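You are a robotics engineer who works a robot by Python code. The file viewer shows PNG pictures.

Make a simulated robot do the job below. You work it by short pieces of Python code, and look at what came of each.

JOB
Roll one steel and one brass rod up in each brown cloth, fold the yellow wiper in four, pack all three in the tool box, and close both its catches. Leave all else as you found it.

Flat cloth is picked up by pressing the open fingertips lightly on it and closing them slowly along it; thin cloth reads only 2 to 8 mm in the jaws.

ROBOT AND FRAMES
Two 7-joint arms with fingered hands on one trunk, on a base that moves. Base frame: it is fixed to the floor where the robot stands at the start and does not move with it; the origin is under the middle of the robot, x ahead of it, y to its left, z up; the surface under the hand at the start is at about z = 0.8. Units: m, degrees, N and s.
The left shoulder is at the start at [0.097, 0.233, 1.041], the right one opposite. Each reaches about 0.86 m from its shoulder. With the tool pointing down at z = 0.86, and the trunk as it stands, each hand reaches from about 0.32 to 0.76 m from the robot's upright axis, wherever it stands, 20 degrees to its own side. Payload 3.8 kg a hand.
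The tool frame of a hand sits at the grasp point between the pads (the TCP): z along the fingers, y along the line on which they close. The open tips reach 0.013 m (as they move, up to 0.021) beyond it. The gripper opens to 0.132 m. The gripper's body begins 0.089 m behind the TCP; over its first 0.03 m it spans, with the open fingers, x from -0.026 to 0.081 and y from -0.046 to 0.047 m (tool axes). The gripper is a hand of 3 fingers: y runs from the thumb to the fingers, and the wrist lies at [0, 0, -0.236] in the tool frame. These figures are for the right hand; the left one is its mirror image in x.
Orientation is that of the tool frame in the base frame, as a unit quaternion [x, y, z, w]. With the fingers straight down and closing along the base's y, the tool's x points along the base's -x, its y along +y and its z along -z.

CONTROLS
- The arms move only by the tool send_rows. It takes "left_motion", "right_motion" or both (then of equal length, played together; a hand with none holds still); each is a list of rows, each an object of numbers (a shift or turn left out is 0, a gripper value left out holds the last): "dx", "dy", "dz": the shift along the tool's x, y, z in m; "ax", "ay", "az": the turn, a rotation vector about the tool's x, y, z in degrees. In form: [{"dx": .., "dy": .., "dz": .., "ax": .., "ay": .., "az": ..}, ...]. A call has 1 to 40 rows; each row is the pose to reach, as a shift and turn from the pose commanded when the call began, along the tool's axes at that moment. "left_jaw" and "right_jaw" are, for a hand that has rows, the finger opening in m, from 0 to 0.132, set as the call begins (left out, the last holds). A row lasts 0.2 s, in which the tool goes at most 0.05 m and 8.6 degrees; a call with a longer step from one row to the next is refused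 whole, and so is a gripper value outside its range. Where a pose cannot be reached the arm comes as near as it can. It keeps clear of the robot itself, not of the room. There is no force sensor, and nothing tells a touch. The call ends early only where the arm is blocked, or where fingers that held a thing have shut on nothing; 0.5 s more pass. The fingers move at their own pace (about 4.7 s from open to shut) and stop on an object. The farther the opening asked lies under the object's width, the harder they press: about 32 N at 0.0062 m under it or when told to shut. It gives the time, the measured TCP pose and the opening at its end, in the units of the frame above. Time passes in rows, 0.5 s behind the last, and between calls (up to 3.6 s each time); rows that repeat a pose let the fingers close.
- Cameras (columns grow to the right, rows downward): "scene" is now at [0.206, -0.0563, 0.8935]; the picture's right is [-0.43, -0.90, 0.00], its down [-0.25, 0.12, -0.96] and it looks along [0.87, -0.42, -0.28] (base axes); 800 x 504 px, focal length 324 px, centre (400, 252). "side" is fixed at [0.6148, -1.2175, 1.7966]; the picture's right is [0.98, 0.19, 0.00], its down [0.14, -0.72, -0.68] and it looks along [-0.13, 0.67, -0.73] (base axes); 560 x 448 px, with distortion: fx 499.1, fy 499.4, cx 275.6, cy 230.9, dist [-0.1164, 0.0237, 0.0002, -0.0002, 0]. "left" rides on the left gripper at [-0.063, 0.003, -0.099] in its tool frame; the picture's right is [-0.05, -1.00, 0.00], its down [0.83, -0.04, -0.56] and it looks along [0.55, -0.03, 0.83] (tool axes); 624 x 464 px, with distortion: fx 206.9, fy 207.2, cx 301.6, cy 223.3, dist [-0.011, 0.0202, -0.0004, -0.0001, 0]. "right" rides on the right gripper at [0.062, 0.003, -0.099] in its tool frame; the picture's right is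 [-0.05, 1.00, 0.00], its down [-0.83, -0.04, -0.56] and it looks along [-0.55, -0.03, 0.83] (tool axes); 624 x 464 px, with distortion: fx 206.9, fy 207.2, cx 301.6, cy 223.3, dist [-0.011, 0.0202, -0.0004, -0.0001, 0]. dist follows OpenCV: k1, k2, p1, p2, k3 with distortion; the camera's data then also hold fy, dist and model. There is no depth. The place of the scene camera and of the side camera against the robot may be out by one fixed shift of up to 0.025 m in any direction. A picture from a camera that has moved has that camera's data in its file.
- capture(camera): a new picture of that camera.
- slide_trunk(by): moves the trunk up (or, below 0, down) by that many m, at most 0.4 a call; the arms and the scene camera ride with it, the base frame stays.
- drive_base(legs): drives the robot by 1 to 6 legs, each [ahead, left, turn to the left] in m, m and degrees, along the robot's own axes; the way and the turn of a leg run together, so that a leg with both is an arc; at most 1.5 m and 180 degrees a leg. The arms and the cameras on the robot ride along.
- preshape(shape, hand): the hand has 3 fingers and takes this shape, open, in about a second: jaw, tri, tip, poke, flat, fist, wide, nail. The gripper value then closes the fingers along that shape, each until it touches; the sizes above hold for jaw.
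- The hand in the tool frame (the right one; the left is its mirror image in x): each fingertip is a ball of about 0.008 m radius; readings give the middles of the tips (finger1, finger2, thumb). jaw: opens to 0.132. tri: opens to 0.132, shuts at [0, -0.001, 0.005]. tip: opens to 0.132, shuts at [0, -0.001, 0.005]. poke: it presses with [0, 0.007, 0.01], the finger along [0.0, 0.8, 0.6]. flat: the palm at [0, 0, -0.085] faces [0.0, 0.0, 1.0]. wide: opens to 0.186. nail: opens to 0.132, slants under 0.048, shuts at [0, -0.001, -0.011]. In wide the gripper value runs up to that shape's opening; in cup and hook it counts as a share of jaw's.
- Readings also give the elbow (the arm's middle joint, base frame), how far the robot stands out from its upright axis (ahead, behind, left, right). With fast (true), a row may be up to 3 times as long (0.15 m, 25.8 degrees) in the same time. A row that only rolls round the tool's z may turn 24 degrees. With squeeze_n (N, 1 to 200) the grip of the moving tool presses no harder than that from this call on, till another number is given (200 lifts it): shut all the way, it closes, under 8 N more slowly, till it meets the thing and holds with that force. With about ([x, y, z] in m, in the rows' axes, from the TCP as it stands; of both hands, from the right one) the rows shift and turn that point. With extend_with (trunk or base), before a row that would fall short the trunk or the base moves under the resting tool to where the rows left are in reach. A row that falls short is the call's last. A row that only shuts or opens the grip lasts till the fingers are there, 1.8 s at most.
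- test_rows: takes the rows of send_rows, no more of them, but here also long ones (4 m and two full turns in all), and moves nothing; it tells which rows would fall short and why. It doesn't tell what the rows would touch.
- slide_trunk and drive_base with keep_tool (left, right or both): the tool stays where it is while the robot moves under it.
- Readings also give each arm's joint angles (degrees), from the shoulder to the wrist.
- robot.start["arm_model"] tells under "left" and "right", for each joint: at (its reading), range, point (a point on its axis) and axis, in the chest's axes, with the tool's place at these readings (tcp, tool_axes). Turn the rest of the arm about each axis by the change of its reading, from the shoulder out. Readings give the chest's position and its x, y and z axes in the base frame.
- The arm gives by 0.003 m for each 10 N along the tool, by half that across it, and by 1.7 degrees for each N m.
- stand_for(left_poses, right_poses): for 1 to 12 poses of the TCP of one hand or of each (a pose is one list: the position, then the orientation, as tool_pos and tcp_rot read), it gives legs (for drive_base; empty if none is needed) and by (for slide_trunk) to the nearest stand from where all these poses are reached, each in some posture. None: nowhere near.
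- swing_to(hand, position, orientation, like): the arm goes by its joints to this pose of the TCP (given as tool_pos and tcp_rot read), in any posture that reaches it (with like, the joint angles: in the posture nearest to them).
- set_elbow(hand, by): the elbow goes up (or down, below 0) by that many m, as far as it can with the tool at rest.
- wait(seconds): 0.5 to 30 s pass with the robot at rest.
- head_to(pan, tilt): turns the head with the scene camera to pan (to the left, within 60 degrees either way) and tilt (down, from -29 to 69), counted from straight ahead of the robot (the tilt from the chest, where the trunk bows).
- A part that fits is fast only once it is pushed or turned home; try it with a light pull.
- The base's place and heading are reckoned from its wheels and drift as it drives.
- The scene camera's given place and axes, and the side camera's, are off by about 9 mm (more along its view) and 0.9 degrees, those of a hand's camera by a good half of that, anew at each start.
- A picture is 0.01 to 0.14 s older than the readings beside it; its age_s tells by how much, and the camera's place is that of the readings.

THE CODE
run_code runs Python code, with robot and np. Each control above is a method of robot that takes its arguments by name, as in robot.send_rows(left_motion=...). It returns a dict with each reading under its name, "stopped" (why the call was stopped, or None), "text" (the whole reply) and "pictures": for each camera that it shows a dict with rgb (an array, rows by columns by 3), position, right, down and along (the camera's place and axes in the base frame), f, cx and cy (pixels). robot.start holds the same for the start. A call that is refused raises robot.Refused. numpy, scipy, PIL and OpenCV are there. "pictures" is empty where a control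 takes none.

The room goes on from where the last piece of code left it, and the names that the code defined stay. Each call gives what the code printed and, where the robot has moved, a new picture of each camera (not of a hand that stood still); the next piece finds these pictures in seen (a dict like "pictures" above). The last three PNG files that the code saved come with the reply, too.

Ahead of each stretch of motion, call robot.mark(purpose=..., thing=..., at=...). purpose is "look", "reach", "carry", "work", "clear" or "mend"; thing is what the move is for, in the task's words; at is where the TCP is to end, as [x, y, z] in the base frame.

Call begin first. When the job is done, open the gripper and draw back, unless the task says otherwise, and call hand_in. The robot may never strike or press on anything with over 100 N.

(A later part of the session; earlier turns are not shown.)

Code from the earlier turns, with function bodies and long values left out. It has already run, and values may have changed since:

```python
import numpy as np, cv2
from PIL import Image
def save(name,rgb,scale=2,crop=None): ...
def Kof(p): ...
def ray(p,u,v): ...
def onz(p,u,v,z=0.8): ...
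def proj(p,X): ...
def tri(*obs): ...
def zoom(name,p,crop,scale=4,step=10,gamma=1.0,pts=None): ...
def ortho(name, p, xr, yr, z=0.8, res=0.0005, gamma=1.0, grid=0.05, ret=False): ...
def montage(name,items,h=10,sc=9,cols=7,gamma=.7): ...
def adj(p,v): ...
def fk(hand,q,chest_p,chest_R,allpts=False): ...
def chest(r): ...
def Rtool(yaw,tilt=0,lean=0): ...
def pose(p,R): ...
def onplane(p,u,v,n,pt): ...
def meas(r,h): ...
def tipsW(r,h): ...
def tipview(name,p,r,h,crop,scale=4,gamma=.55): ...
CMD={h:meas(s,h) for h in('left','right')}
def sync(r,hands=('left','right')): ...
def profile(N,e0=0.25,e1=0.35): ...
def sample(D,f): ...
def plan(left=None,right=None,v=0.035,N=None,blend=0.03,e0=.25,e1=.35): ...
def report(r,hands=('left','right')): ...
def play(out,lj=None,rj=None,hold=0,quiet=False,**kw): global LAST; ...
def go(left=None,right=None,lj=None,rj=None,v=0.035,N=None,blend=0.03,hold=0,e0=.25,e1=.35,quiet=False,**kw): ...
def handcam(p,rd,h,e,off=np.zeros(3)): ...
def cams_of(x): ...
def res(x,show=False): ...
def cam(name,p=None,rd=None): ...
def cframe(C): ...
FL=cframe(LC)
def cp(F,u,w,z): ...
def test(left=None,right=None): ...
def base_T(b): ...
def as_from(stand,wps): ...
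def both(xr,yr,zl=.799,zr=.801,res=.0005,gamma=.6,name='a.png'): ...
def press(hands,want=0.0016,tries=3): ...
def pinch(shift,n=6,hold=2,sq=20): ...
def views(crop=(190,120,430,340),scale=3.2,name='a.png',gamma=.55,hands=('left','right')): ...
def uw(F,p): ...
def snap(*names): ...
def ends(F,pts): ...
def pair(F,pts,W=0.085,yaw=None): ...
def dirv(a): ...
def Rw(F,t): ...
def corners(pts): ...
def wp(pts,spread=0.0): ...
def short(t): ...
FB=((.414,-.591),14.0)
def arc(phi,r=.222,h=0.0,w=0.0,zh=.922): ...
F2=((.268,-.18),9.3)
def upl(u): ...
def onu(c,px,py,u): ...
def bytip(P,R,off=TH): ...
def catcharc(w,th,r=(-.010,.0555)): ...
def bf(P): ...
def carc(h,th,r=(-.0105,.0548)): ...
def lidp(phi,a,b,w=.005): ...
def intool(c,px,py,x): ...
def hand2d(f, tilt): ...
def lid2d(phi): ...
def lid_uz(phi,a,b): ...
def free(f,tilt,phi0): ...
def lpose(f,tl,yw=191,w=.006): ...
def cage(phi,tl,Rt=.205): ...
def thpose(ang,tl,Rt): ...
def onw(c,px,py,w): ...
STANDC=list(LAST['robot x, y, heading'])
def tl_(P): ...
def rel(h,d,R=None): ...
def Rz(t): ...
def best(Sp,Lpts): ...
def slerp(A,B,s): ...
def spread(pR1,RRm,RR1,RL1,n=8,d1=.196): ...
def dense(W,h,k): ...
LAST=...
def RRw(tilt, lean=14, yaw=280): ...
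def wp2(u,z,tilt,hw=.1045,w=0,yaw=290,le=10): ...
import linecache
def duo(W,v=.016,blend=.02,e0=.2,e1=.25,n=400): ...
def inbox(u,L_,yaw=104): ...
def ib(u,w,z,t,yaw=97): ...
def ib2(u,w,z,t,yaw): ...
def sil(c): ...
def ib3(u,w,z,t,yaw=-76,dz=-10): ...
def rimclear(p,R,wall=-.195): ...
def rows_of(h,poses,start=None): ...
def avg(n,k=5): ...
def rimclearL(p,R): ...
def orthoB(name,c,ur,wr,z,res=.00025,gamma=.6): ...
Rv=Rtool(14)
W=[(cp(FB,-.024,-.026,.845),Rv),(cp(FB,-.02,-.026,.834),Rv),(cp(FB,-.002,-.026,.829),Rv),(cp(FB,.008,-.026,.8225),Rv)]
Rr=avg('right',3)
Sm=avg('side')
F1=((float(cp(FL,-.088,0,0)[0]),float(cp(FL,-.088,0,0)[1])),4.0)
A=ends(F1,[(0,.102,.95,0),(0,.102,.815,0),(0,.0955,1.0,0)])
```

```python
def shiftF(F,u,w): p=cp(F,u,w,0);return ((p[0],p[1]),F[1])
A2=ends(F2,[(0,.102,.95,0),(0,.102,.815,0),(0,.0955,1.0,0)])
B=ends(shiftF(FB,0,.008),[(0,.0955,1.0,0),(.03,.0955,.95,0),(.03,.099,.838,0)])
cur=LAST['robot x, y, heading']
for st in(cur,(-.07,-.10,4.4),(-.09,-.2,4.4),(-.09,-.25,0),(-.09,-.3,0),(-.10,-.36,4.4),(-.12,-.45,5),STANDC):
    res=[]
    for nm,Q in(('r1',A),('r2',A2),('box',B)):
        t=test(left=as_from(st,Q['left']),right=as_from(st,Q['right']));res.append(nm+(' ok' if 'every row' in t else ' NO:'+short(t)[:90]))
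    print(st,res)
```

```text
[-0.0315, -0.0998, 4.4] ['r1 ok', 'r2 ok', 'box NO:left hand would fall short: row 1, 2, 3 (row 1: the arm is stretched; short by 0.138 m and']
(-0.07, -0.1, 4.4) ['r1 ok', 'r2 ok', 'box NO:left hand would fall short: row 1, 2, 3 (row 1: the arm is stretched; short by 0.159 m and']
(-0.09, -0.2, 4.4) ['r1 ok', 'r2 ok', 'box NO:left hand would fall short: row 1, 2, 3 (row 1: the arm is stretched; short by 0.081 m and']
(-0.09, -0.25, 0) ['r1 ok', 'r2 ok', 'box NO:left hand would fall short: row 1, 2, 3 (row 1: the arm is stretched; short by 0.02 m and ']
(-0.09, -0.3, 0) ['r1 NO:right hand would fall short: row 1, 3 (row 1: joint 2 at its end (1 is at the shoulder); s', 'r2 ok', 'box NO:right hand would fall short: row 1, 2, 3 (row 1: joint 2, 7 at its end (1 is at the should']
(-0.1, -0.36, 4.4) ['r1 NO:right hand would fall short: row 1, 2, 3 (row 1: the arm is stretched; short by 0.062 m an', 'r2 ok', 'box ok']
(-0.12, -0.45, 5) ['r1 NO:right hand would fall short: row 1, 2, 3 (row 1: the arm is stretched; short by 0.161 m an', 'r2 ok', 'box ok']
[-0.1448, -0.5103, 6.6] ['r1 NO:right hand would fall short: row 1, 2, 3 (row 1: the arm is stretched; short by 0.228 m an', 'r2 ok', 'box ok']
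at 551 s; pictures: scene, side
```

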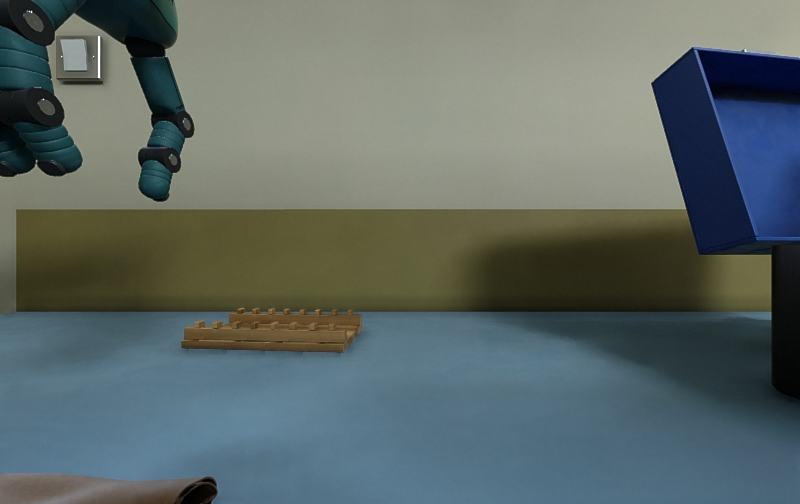

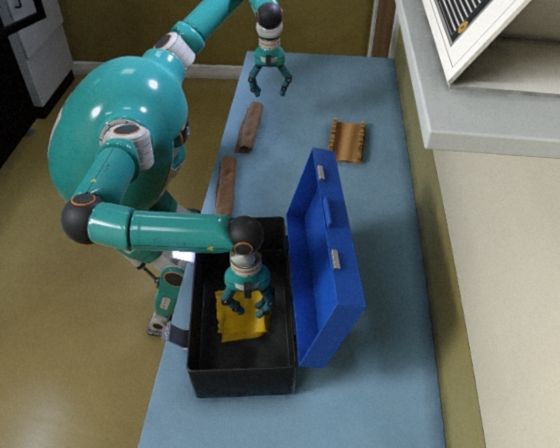

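```python
E=ends(F1,[(0,.102,.865,0)])
WRr=[(cp(FB,.005,.01,.95),Rtool(45)),(cp(FB,0,.15,.985),Rtool(100)),(np.array([.35,-.2,.965]),Rtool(160)),(np.array([.29,-.01,.91]),Rtool(184)),E['right'][0]]
WLl=[(np.array([.30,.19,.93]),Rtool(184)),E['left'][0]]
print(short(test(left=[WLl[0]]*4+[WLl[1]],right=WRr)))
robot.mark(purpose='reach',thing='first brown cloth roll',at=list(map(float,E['right'][0][0])))
r=go(left=WLl,right=WRr,lj=.058,rj=.058,v=.045,blend=.05,e0=.15,e1=.3)
print(r['right_elbow'],r['left_elbow'])
both((.19,.35),(-.04,.29),zl=.808,zr=.812,res=.0004,name='a.png')
```

```text
every row is in reach
left at [0.2593 0.2268 0.8626] err mm [-1.1  0.3  0. ] rot err [0.2 0.1 0.1] w 0.0567 q [70.3, 115.2, -28.9, 143.8, -68.7, 79.9, 57.1]
right at [0.2717 0.0232 0.8678] err mm [1.  0.5 0.4] rot err [-0.2 -0.  -0. ] w 0.0573 q [138.9, 27.0, -81.2, 110.5, 106.8, -80.4, -67.4]
t 557.8 stopped None chest [0.0154, -0.097, 1.0301]
[0.379, -0.2519, 1.1461] [0.06, 0.444, 1.142]
at 558 s; pictures: scene, right, left, side, a.png
```

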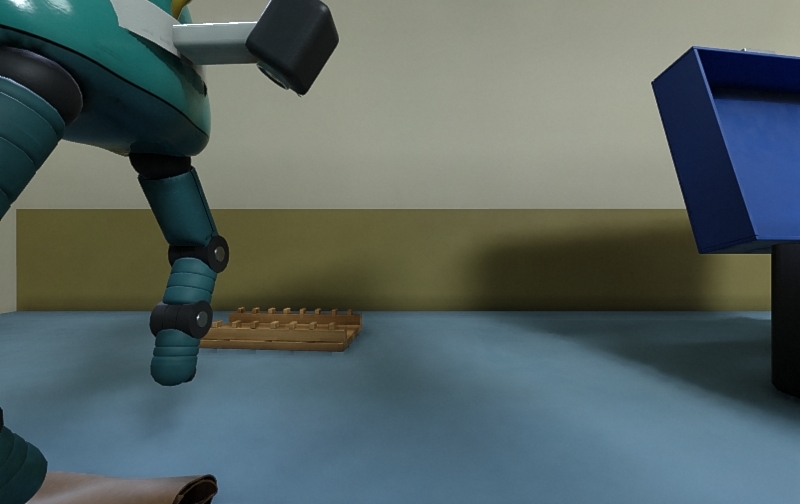

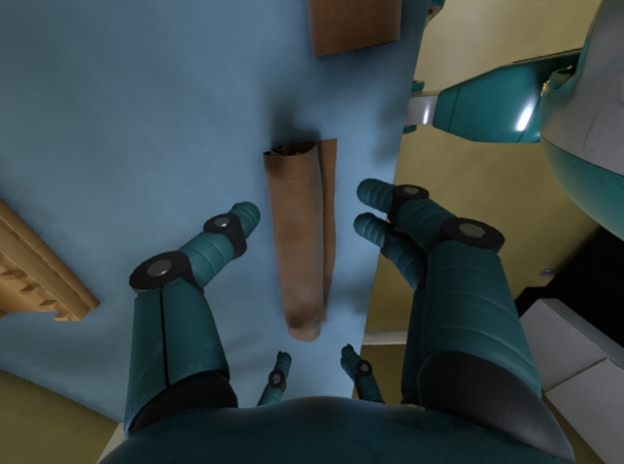

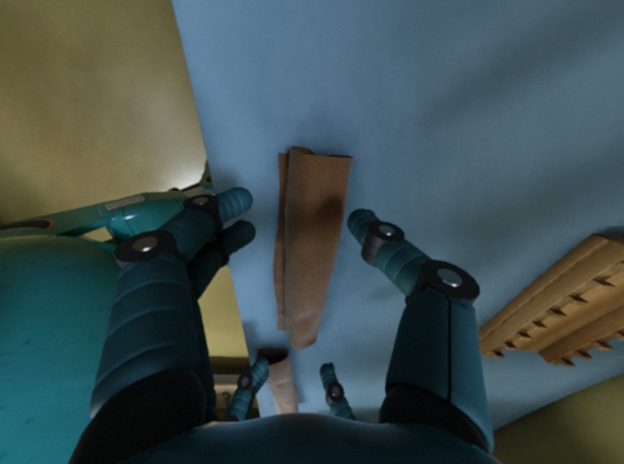

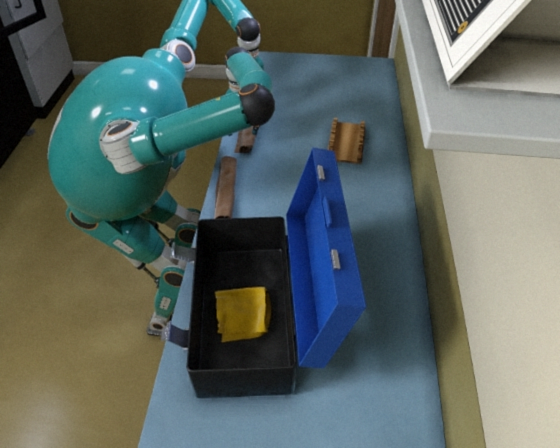

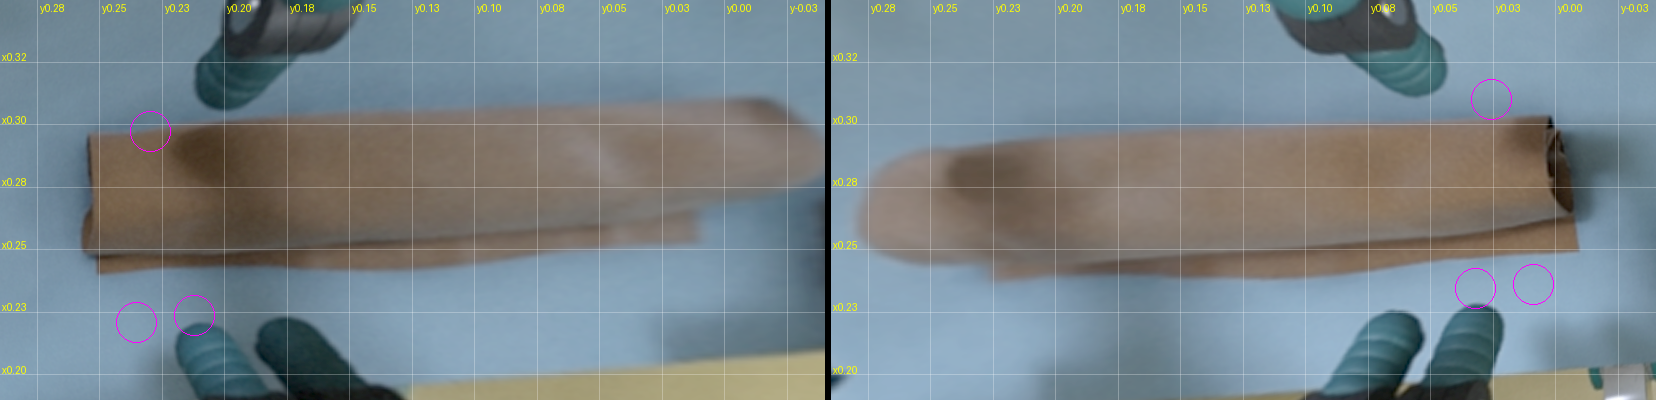

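```python
pl=np.array([.2685,.2275,.8098]);pr=np.array([.2755,.0228,.8138]);Rv=Rtool(183,-1)
robot.mark(purpose='reach',thing='ends of the first roll',at=list(map(float,pl)))
r=go(left=[(pl+[0,0,.03],Rv),(pl,Rv)],right=[(pr+[0,0,.03],Rv),(pr,Rv)],lj=.062,rj=.062,v=.012,blend=.01)
press(['left','right'],want=.0012)
both((.21,.33),(-.04,.29),zl=.803,zr=.807,res=.0004,name='a.png')
```

```text
left at [0.2679 0.2269 0.8118] err mm [-0.6 -0.6  2. ] rot err [ 0.1 -0.3  0.4] w 0.0611 q [64.5, 108.1, -32.8, 143.4, -80.0, 78.1, 59.5]
right at [0.2762 0.023  0.8147] err mm [0.7 0.2 0.9] rot err [-0.1 -0.1  0.1] w 0.0609 q [134.4, 25.2, -86.3, 110.7, 101.2, -76.0, -66.3]
t 559.7 stopped None chest [0.0151, -0.0972, 1.0304]
at 560 s; pictures: scene, right, left, side, a.png
```

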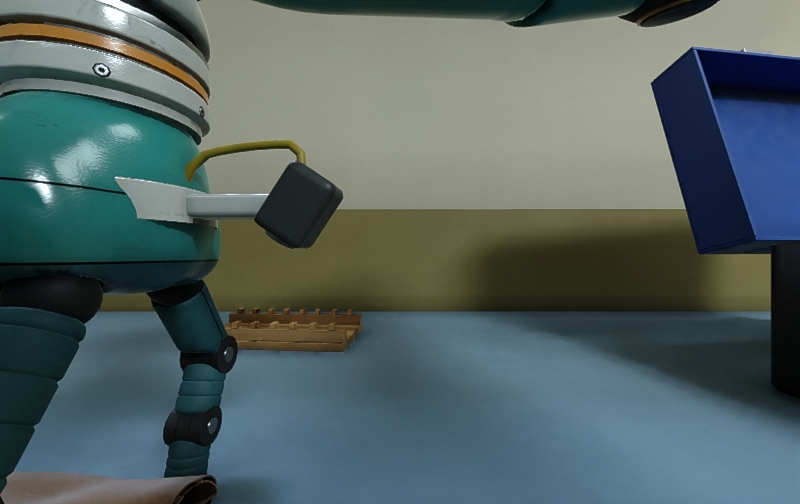

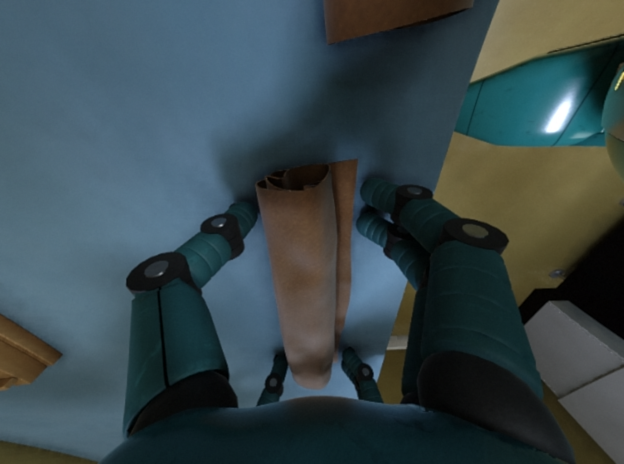

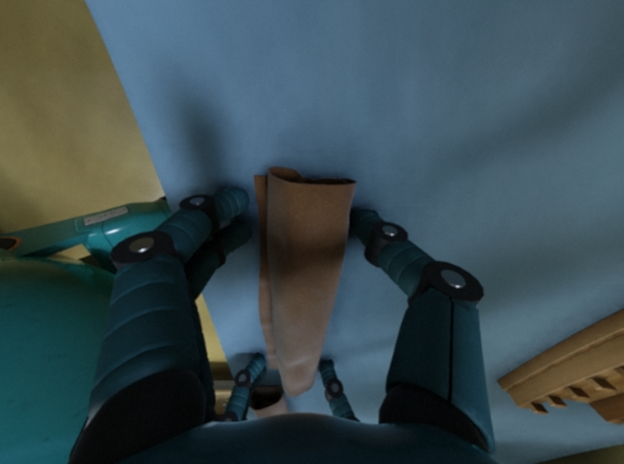

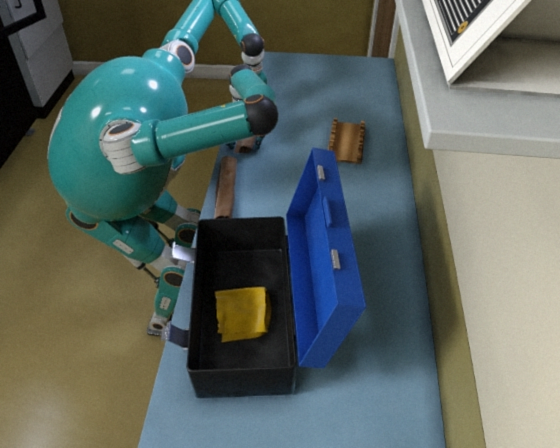

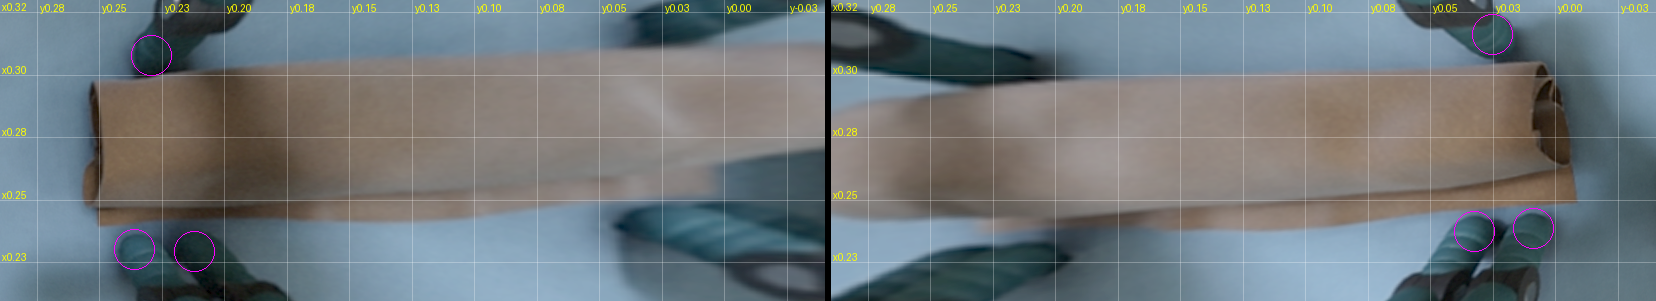

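```python
robot.mark(purpose='reach',thing='ends of the first roll',at=list(map(float,pl)))
r=pinch({'left':(0.001,0,0.0003),'right':(0.001,0,0)},n=9,hold=2,sq=32)
print(r['left_fingertips'],r['right_fingertips'],r['left_width'],r['right_width'])
def grip2(c,yaw,hw,z,tilt=-1,du=0):
    F=((c[0],c[1]),yaw);R=Rtool(180+yaw-1,tilt)
    return (cp(F,.0035+du,hw,z-.0020),R),(cp(F,-.0035+du,-hw,z+.0020),R)
c1=(CMD['left'][0]+CMD['right'][0])/2;print(c1,grip2(c1,4,.1023,.8118),CMD['left'][0],CMD['right'][0])
Rr,L=snap('right','left')
def two(name,crop=(190,110,430,400),sc=2.6):
    Rr,L=snap('right','left');zoom('t1.png',L,crop,sc,gamma=.6);zoom('t2.png',Rr,crop,sc,gamma=.6)
    a,b=Image.open('t1.png'),Image.open('t2.png');M=Image.new('RGB',(a.width*2+6,a.height));M.paste(a,(0,0));M.paste(b,(a.width+6,0));M.save(name)
    import os;os.remove('t1.png');os.remove('t2.png')
two('a.png')
```

```text
left at [0.2676 0.2264 0.8126] err mm [-1.9 -1.1  2.5] rot err [ 0.1 -0.1  0.2] w 0.0 q [64.6, 107.9, -32.7, 143.4, -79.7, 78.5, 59.4]
right at [0.2758 0.0241 0.8155] err mm [-0.7  1.3  1.7] rot err [0.1 0.1 0.3] w 0.0 q [134.3, 25.3, -86.1, 110.5, 101.4, -76.0, -66.6]
t 565.0 stopped None chest [0.0149, -0.0973, 1.0303]
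[[-0.0117, 0.0031, 0.0048], [0.0113, 0.0031, 0.0044], [0.0004, -0.0121, 0.0049]] [[0.0115, 0.0025, 0.0055], [-0.0118, 0.0036, 0.0057], [0.0002, -0.0114, 0.004]] 0.0 0.0
[0.273  0.1252 0.8119] ((array([0.2694, 0.2274, 0.8098]), array([[ 0.0523, -0.9985, -0.0174],
       [-0.9986, -0.0523, -0.0009],
       [ 0.    ,  0.0175, -0.9998]])), (array([0.2766, 0.0229, 0.8138]), array([[ 0.0523, -0.9985, -0.0174],
       [-0.9986, -0.0523, -0.0009],
       [ 0.    ,  0.0175, -0.9998]]))) [0.2695 0.2275 0.8101] [0.2765 0.0228 0.8138]
at 565 s; pictures: scene, right, left, side, a.png
```

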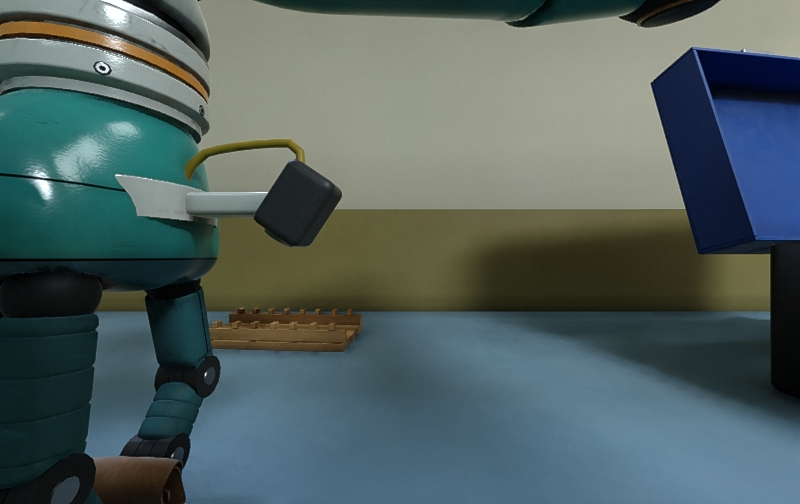

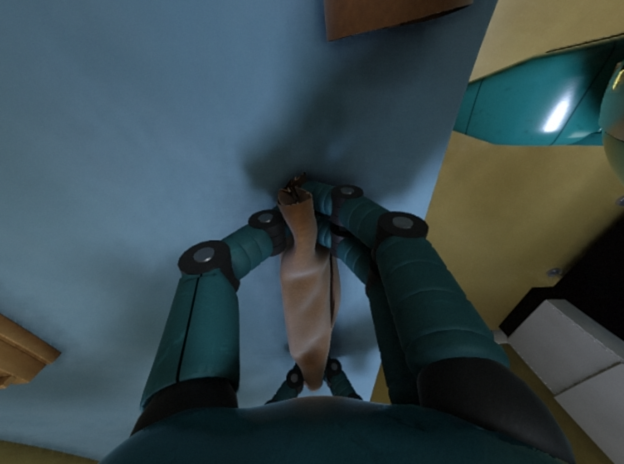

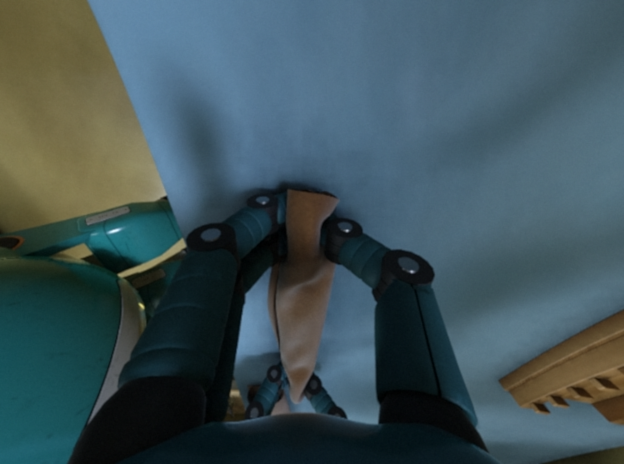

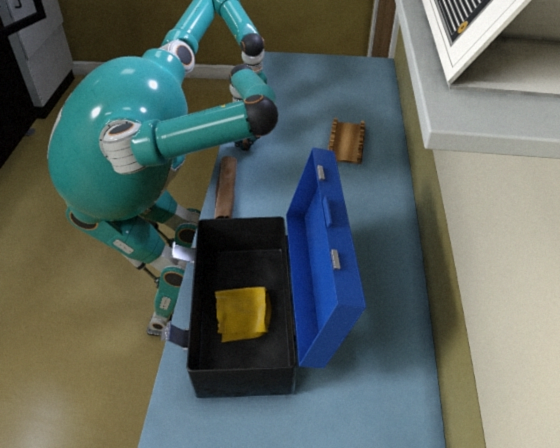

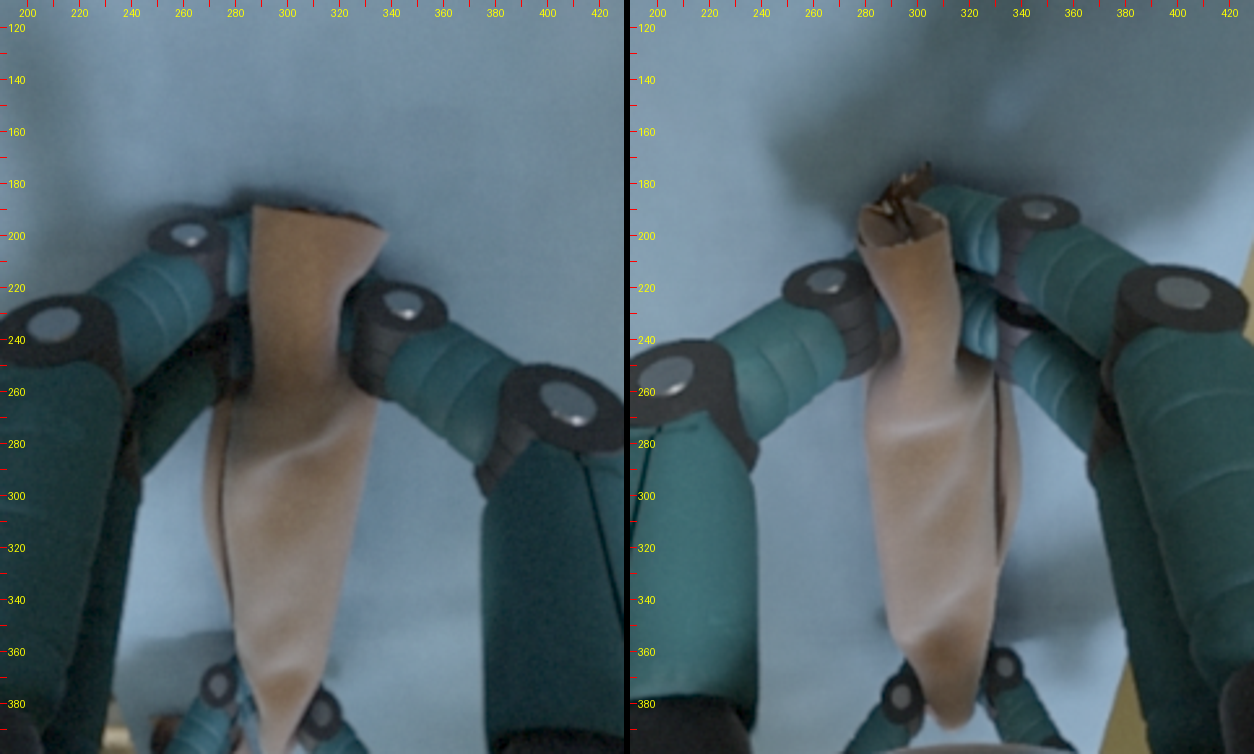

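```python
robot.mark(purpose='carry',thing='first brown cloth roll',at=[.37,-.07,1.0])
W=[grip2(c1,4,.0995,.822),grip2(c1,4,.0955,.845),grip2(c1+[.012,-.01,0],4,.0955,.875)]
r=play(duo(W,v=.009,blend=.01));print(r['left_fingertips'],r['right_fingertips'])
two('a.png');S,=snap('scene');zoom('b.png',S,(0,250,300,504),3.5,gamma=.6)
```

```text
left at [0.2815 0.2106 0.8732] err mm [-0.3 -0.1  0.2] rot err [0.1 0.1 0.4] w 0.0 q [74.6, 101.5, -26.0, 139.5, -70.2, 92.6, 63.0]
right at [0.2889 0.02   0.8772] err mm [0.7 0.4 0.2] rot err [-0.2  0.   0.2] w 0.0 q [138.9, 28.9, -81.0, 108.2, 108.8, -81.4, -70.9]
t 567.4 stopped None chest [0.0157, -0.0968, 1.0301]
[[-0.0117, 0.0031, 0.0048], [0.012, 0.0022, 0.0051], [0.0004, -0.0121, 0.0049]] [[0.0115, 0.0025, 0.0055], [-0.0118, 0.0036, 0.0057], [0.0002, -0.0114, 0.004]]
at 568 s; pictures: scene, right, left, side, a.png, b.png
```

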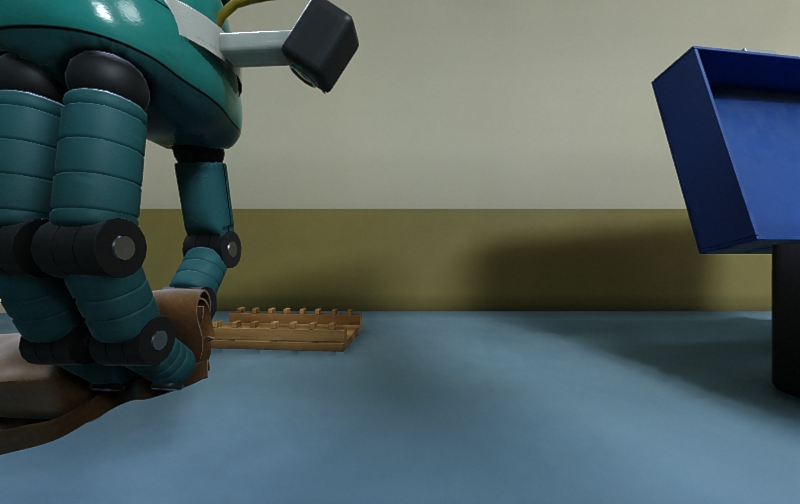

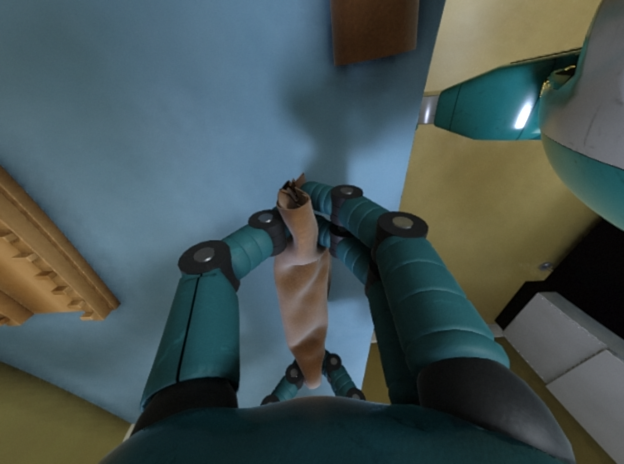

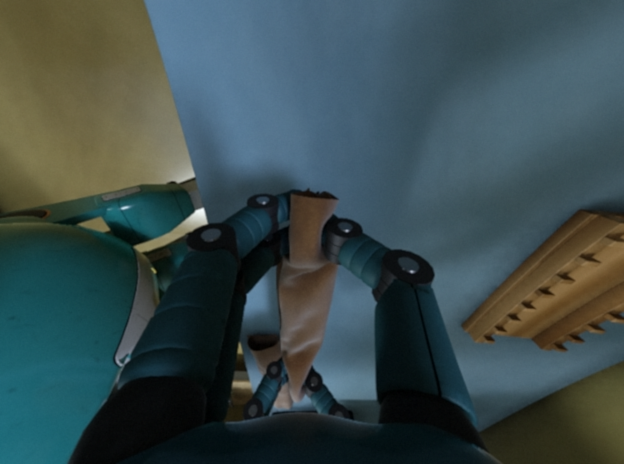

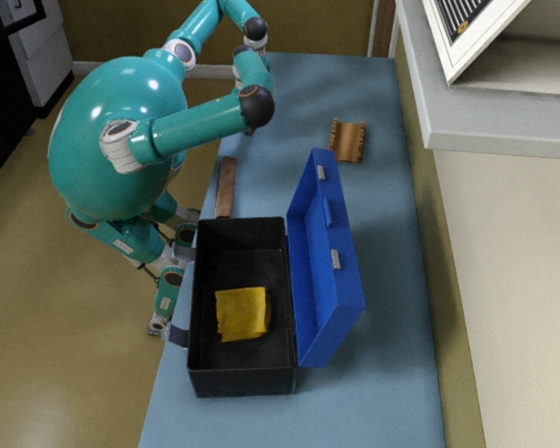

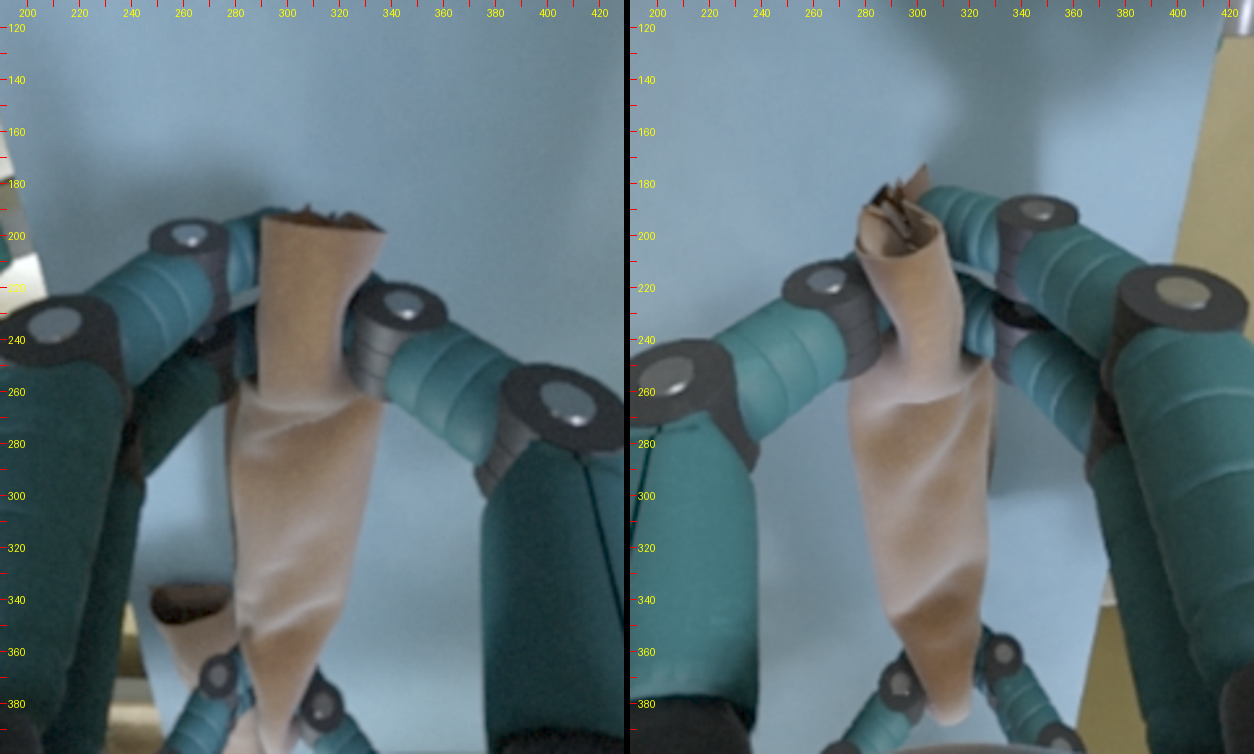

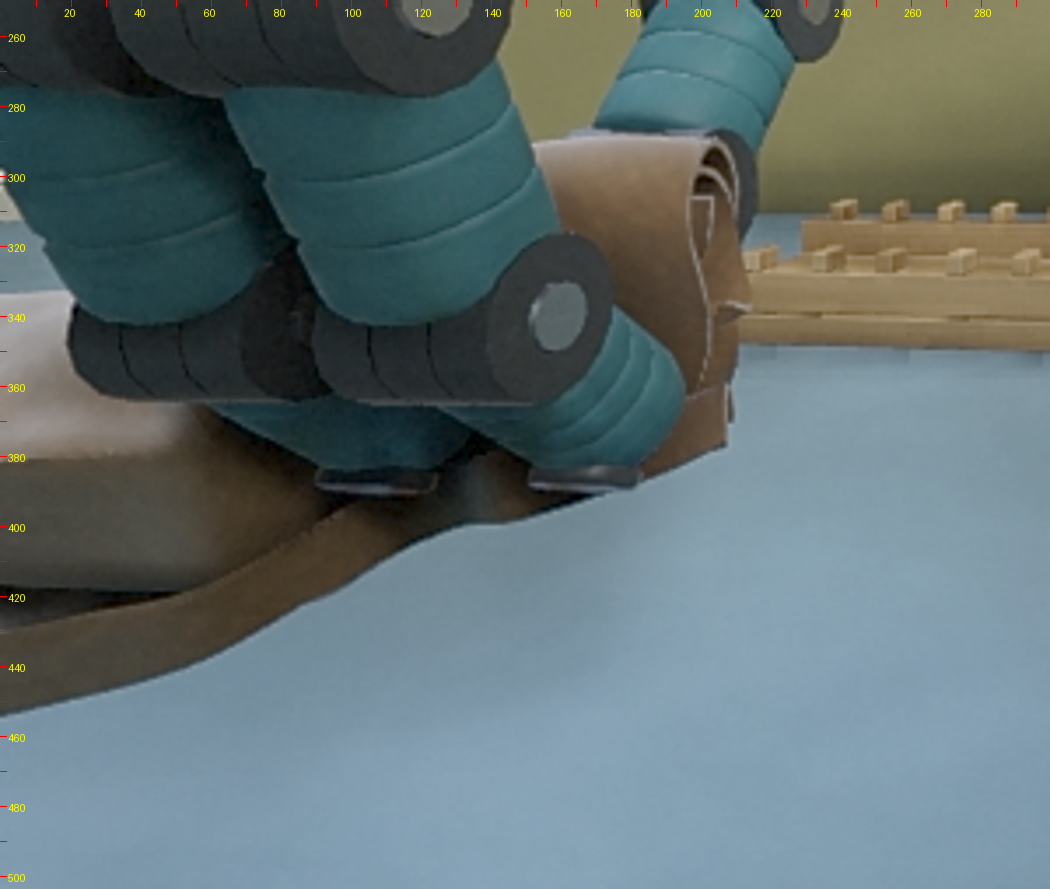

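```python
W=[grip2((.335,.05),4,.0955,.955),grip2((.385,-.11),6,.0955,1.0)]
print(short(test(left=[w[0] for w in W],right=[w[1] for w in W])))
robot.mark(purpose='carry',thing='first brown cloth roll',at=list(map(float,cp(FB,.035,.1,.84))))
r=play(duo(W,v=.028,blend=.05,e0=.3,e1=.35));print(r['left_fingertips'],r['right_fingertips'])
print(r['right_elbow'],r['stands out'])
```

```text
every row is in reach
left at [ 0.3785 -0.0144  0.9979] err mm [ 0.   0.3 -0.1] rot err [ 0.   0.3 -0.1] w 0.0 q [135.1, 54.3, -66.1, 106.2, -64.0, 102.5, 87.1]
right at [ 0.3916 -0.205   1.0017] err mm [ 0.1  0.3 -0.3] rot err [-0.1 -0.  -0.4] w 0.0 q [137.4, 70.6, -71.1, 113.5, 119.7, -100.9, -102.4]
t 571.0 stopped None chest [0.0156, -0.0969, 1.0305]
[[-0.0117, 0.0031, 0.0048], [0.012, 0.0022, 0.0051], [0.0004, -0.0121, 0.0049]] [[0.0115, 0.0025, 0.0055], [-0.0118, 0.0036, 0.0057], [0.0002, -0.0114, 0.004]]
[0.33, -0.4881, 1.1701] [0.48, 0.28, 0.4, 0.48]
at 571 s; pictures: scene, right, left, side
```

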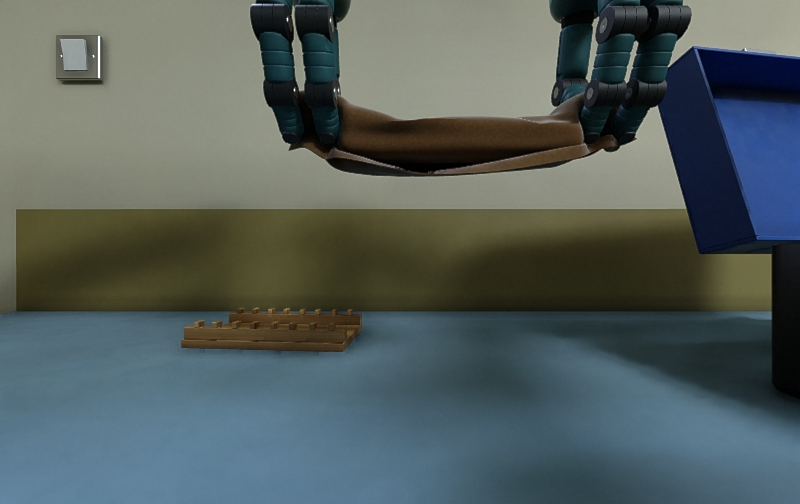

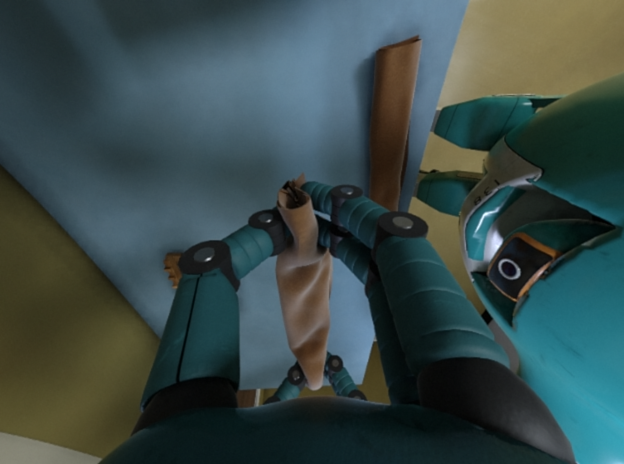

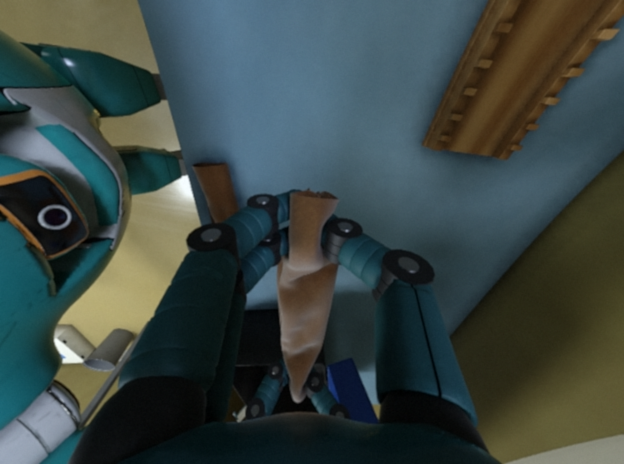

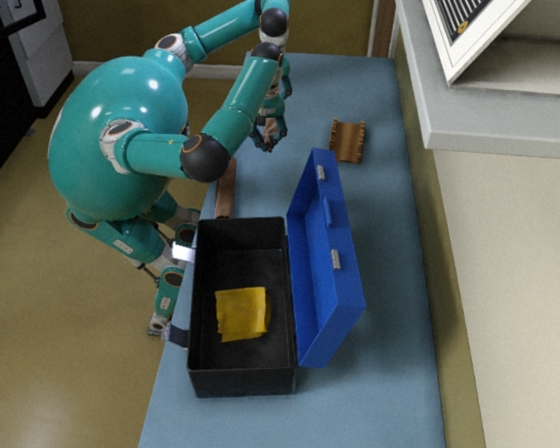

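```python
r=robot.drive_base(legs=[[-0.151,-0.397,2.2]]);LAST=r;sync(r);print(r['robot x, y, heading'],r['stopped'])
print(bf(CMD['left'][0]),bf(CMD['right'][0]),r['left_fingertips'],r['right_fingertips'])
Rr,L,SD=snap('right','left','side')
orthoB('a.png',L,(-.16,.16),(-.05,.25),.923,res=.0005);orthoB('b.png',Rr,(-.16,.16),(-.25,.05),.923,res=.0005)
```

```text
[-0.1472, -0.5133, 6.5] None
[-0.1015  0.2075  0.9978] [-0.1287  0.0185  1.0018] [[-0.0117, 0.0031, 0.0048], [0.012, 0.0022, 0.0051], [0.0004, -0.0121, 0.0049]] [[0.0115, 0.0025, 0.0055], [-0.0118, 0.0036, 0.0057], [0.0002, -0.0114, 0.004]]
at 588 s; pictures: scene, right, left, side, a.png, b.png
```

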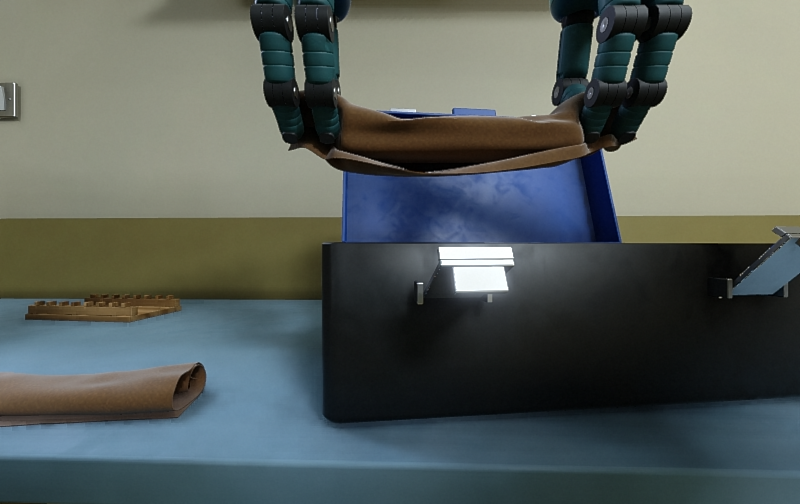

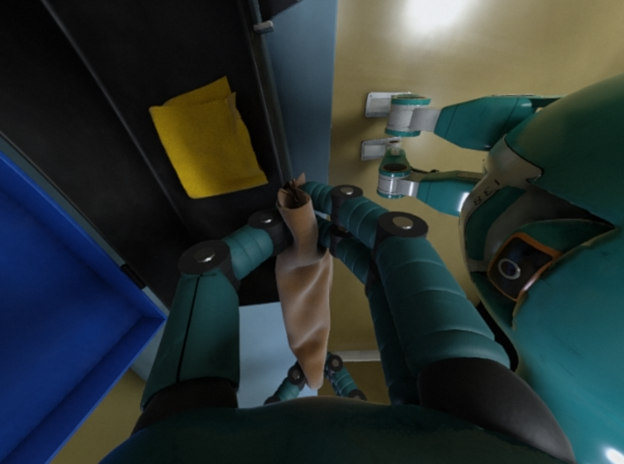

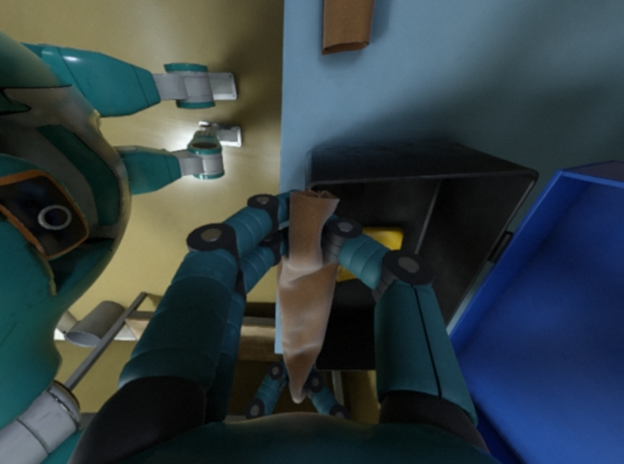

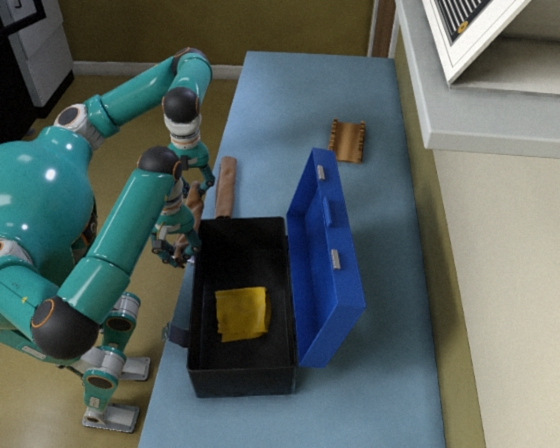

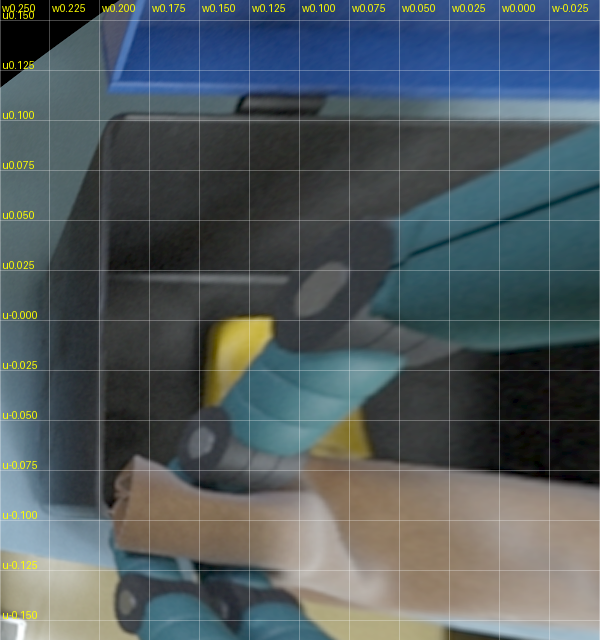

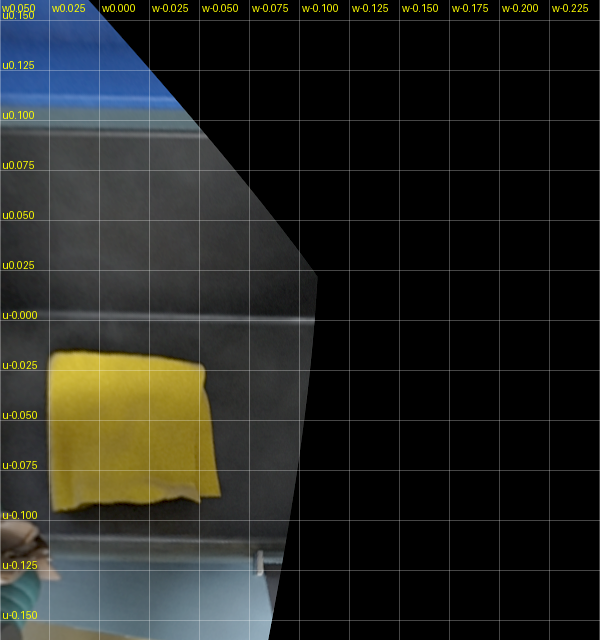

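```python
def gB(u,z,hw=.0955,tilt=-1,w=0.0): return grip2(cp(FB,u,w,0),14,hw,z,tilt)
W=[grip2(cp(FB,-.04,.04,0),11,.0955,.995),gB(.015,.965,tilt=2,w=.002),gB(.024,.90,tilt=4),gB(.025,.85,tilt=4),gB(.025,.835,.098,tilt=4)]
print(short(test(left=[w[0] for w in W],right=[w[1] for w in W])))
robot.mark(purpose='carry',thing='first brown cloth roll',at=list(map(float,W[-1][0][0])))
r=play(duo(W,v=.022,blend=.025,e0=.25,e1=.55));print(r['left_fingertips'],r['right_fingertips'])
two('a.png',(150,60,470,420),2.2);Sm=avg('side',3);zoom('b.png',Sm,(180,210,310,400),5.5,gamma=.6)
```

```text
every row is in reach
left at [ 0.4182 -0.4898  0.8334] err mm [ 0.3 -0.8  0.4] rot err [-0.1 -0.1 -0.3] w 0.0 q [126.4, 32.3, -82.3, 75.6, -84.6, 85.8, 77.0]
right at [ 0.4578 -0.6803  0.8372] err mm [-0.8  0.6  0.2] rot err [0.2 0.3 0.2] w 0.0 q [115.9, 71.1, -78.4, 93.3, 95.9, -84.7, -138.4]
t 592.9 stopped None chest [-0.0949, -0.5077, 1.0296]
[[-0.0117, 0.0031, 0.0048], [0.012, 0.0022, 0.0051], [0.0004, -0.0121, 0.0049]] [[0.0115, 0.0025, 0.0055], [-0.0118, 0.0036, 0.0057], [0.0002, -0.0114, 0.004]]
at 593 s; pictures: scene, right, left, side, a.png, b.png
```

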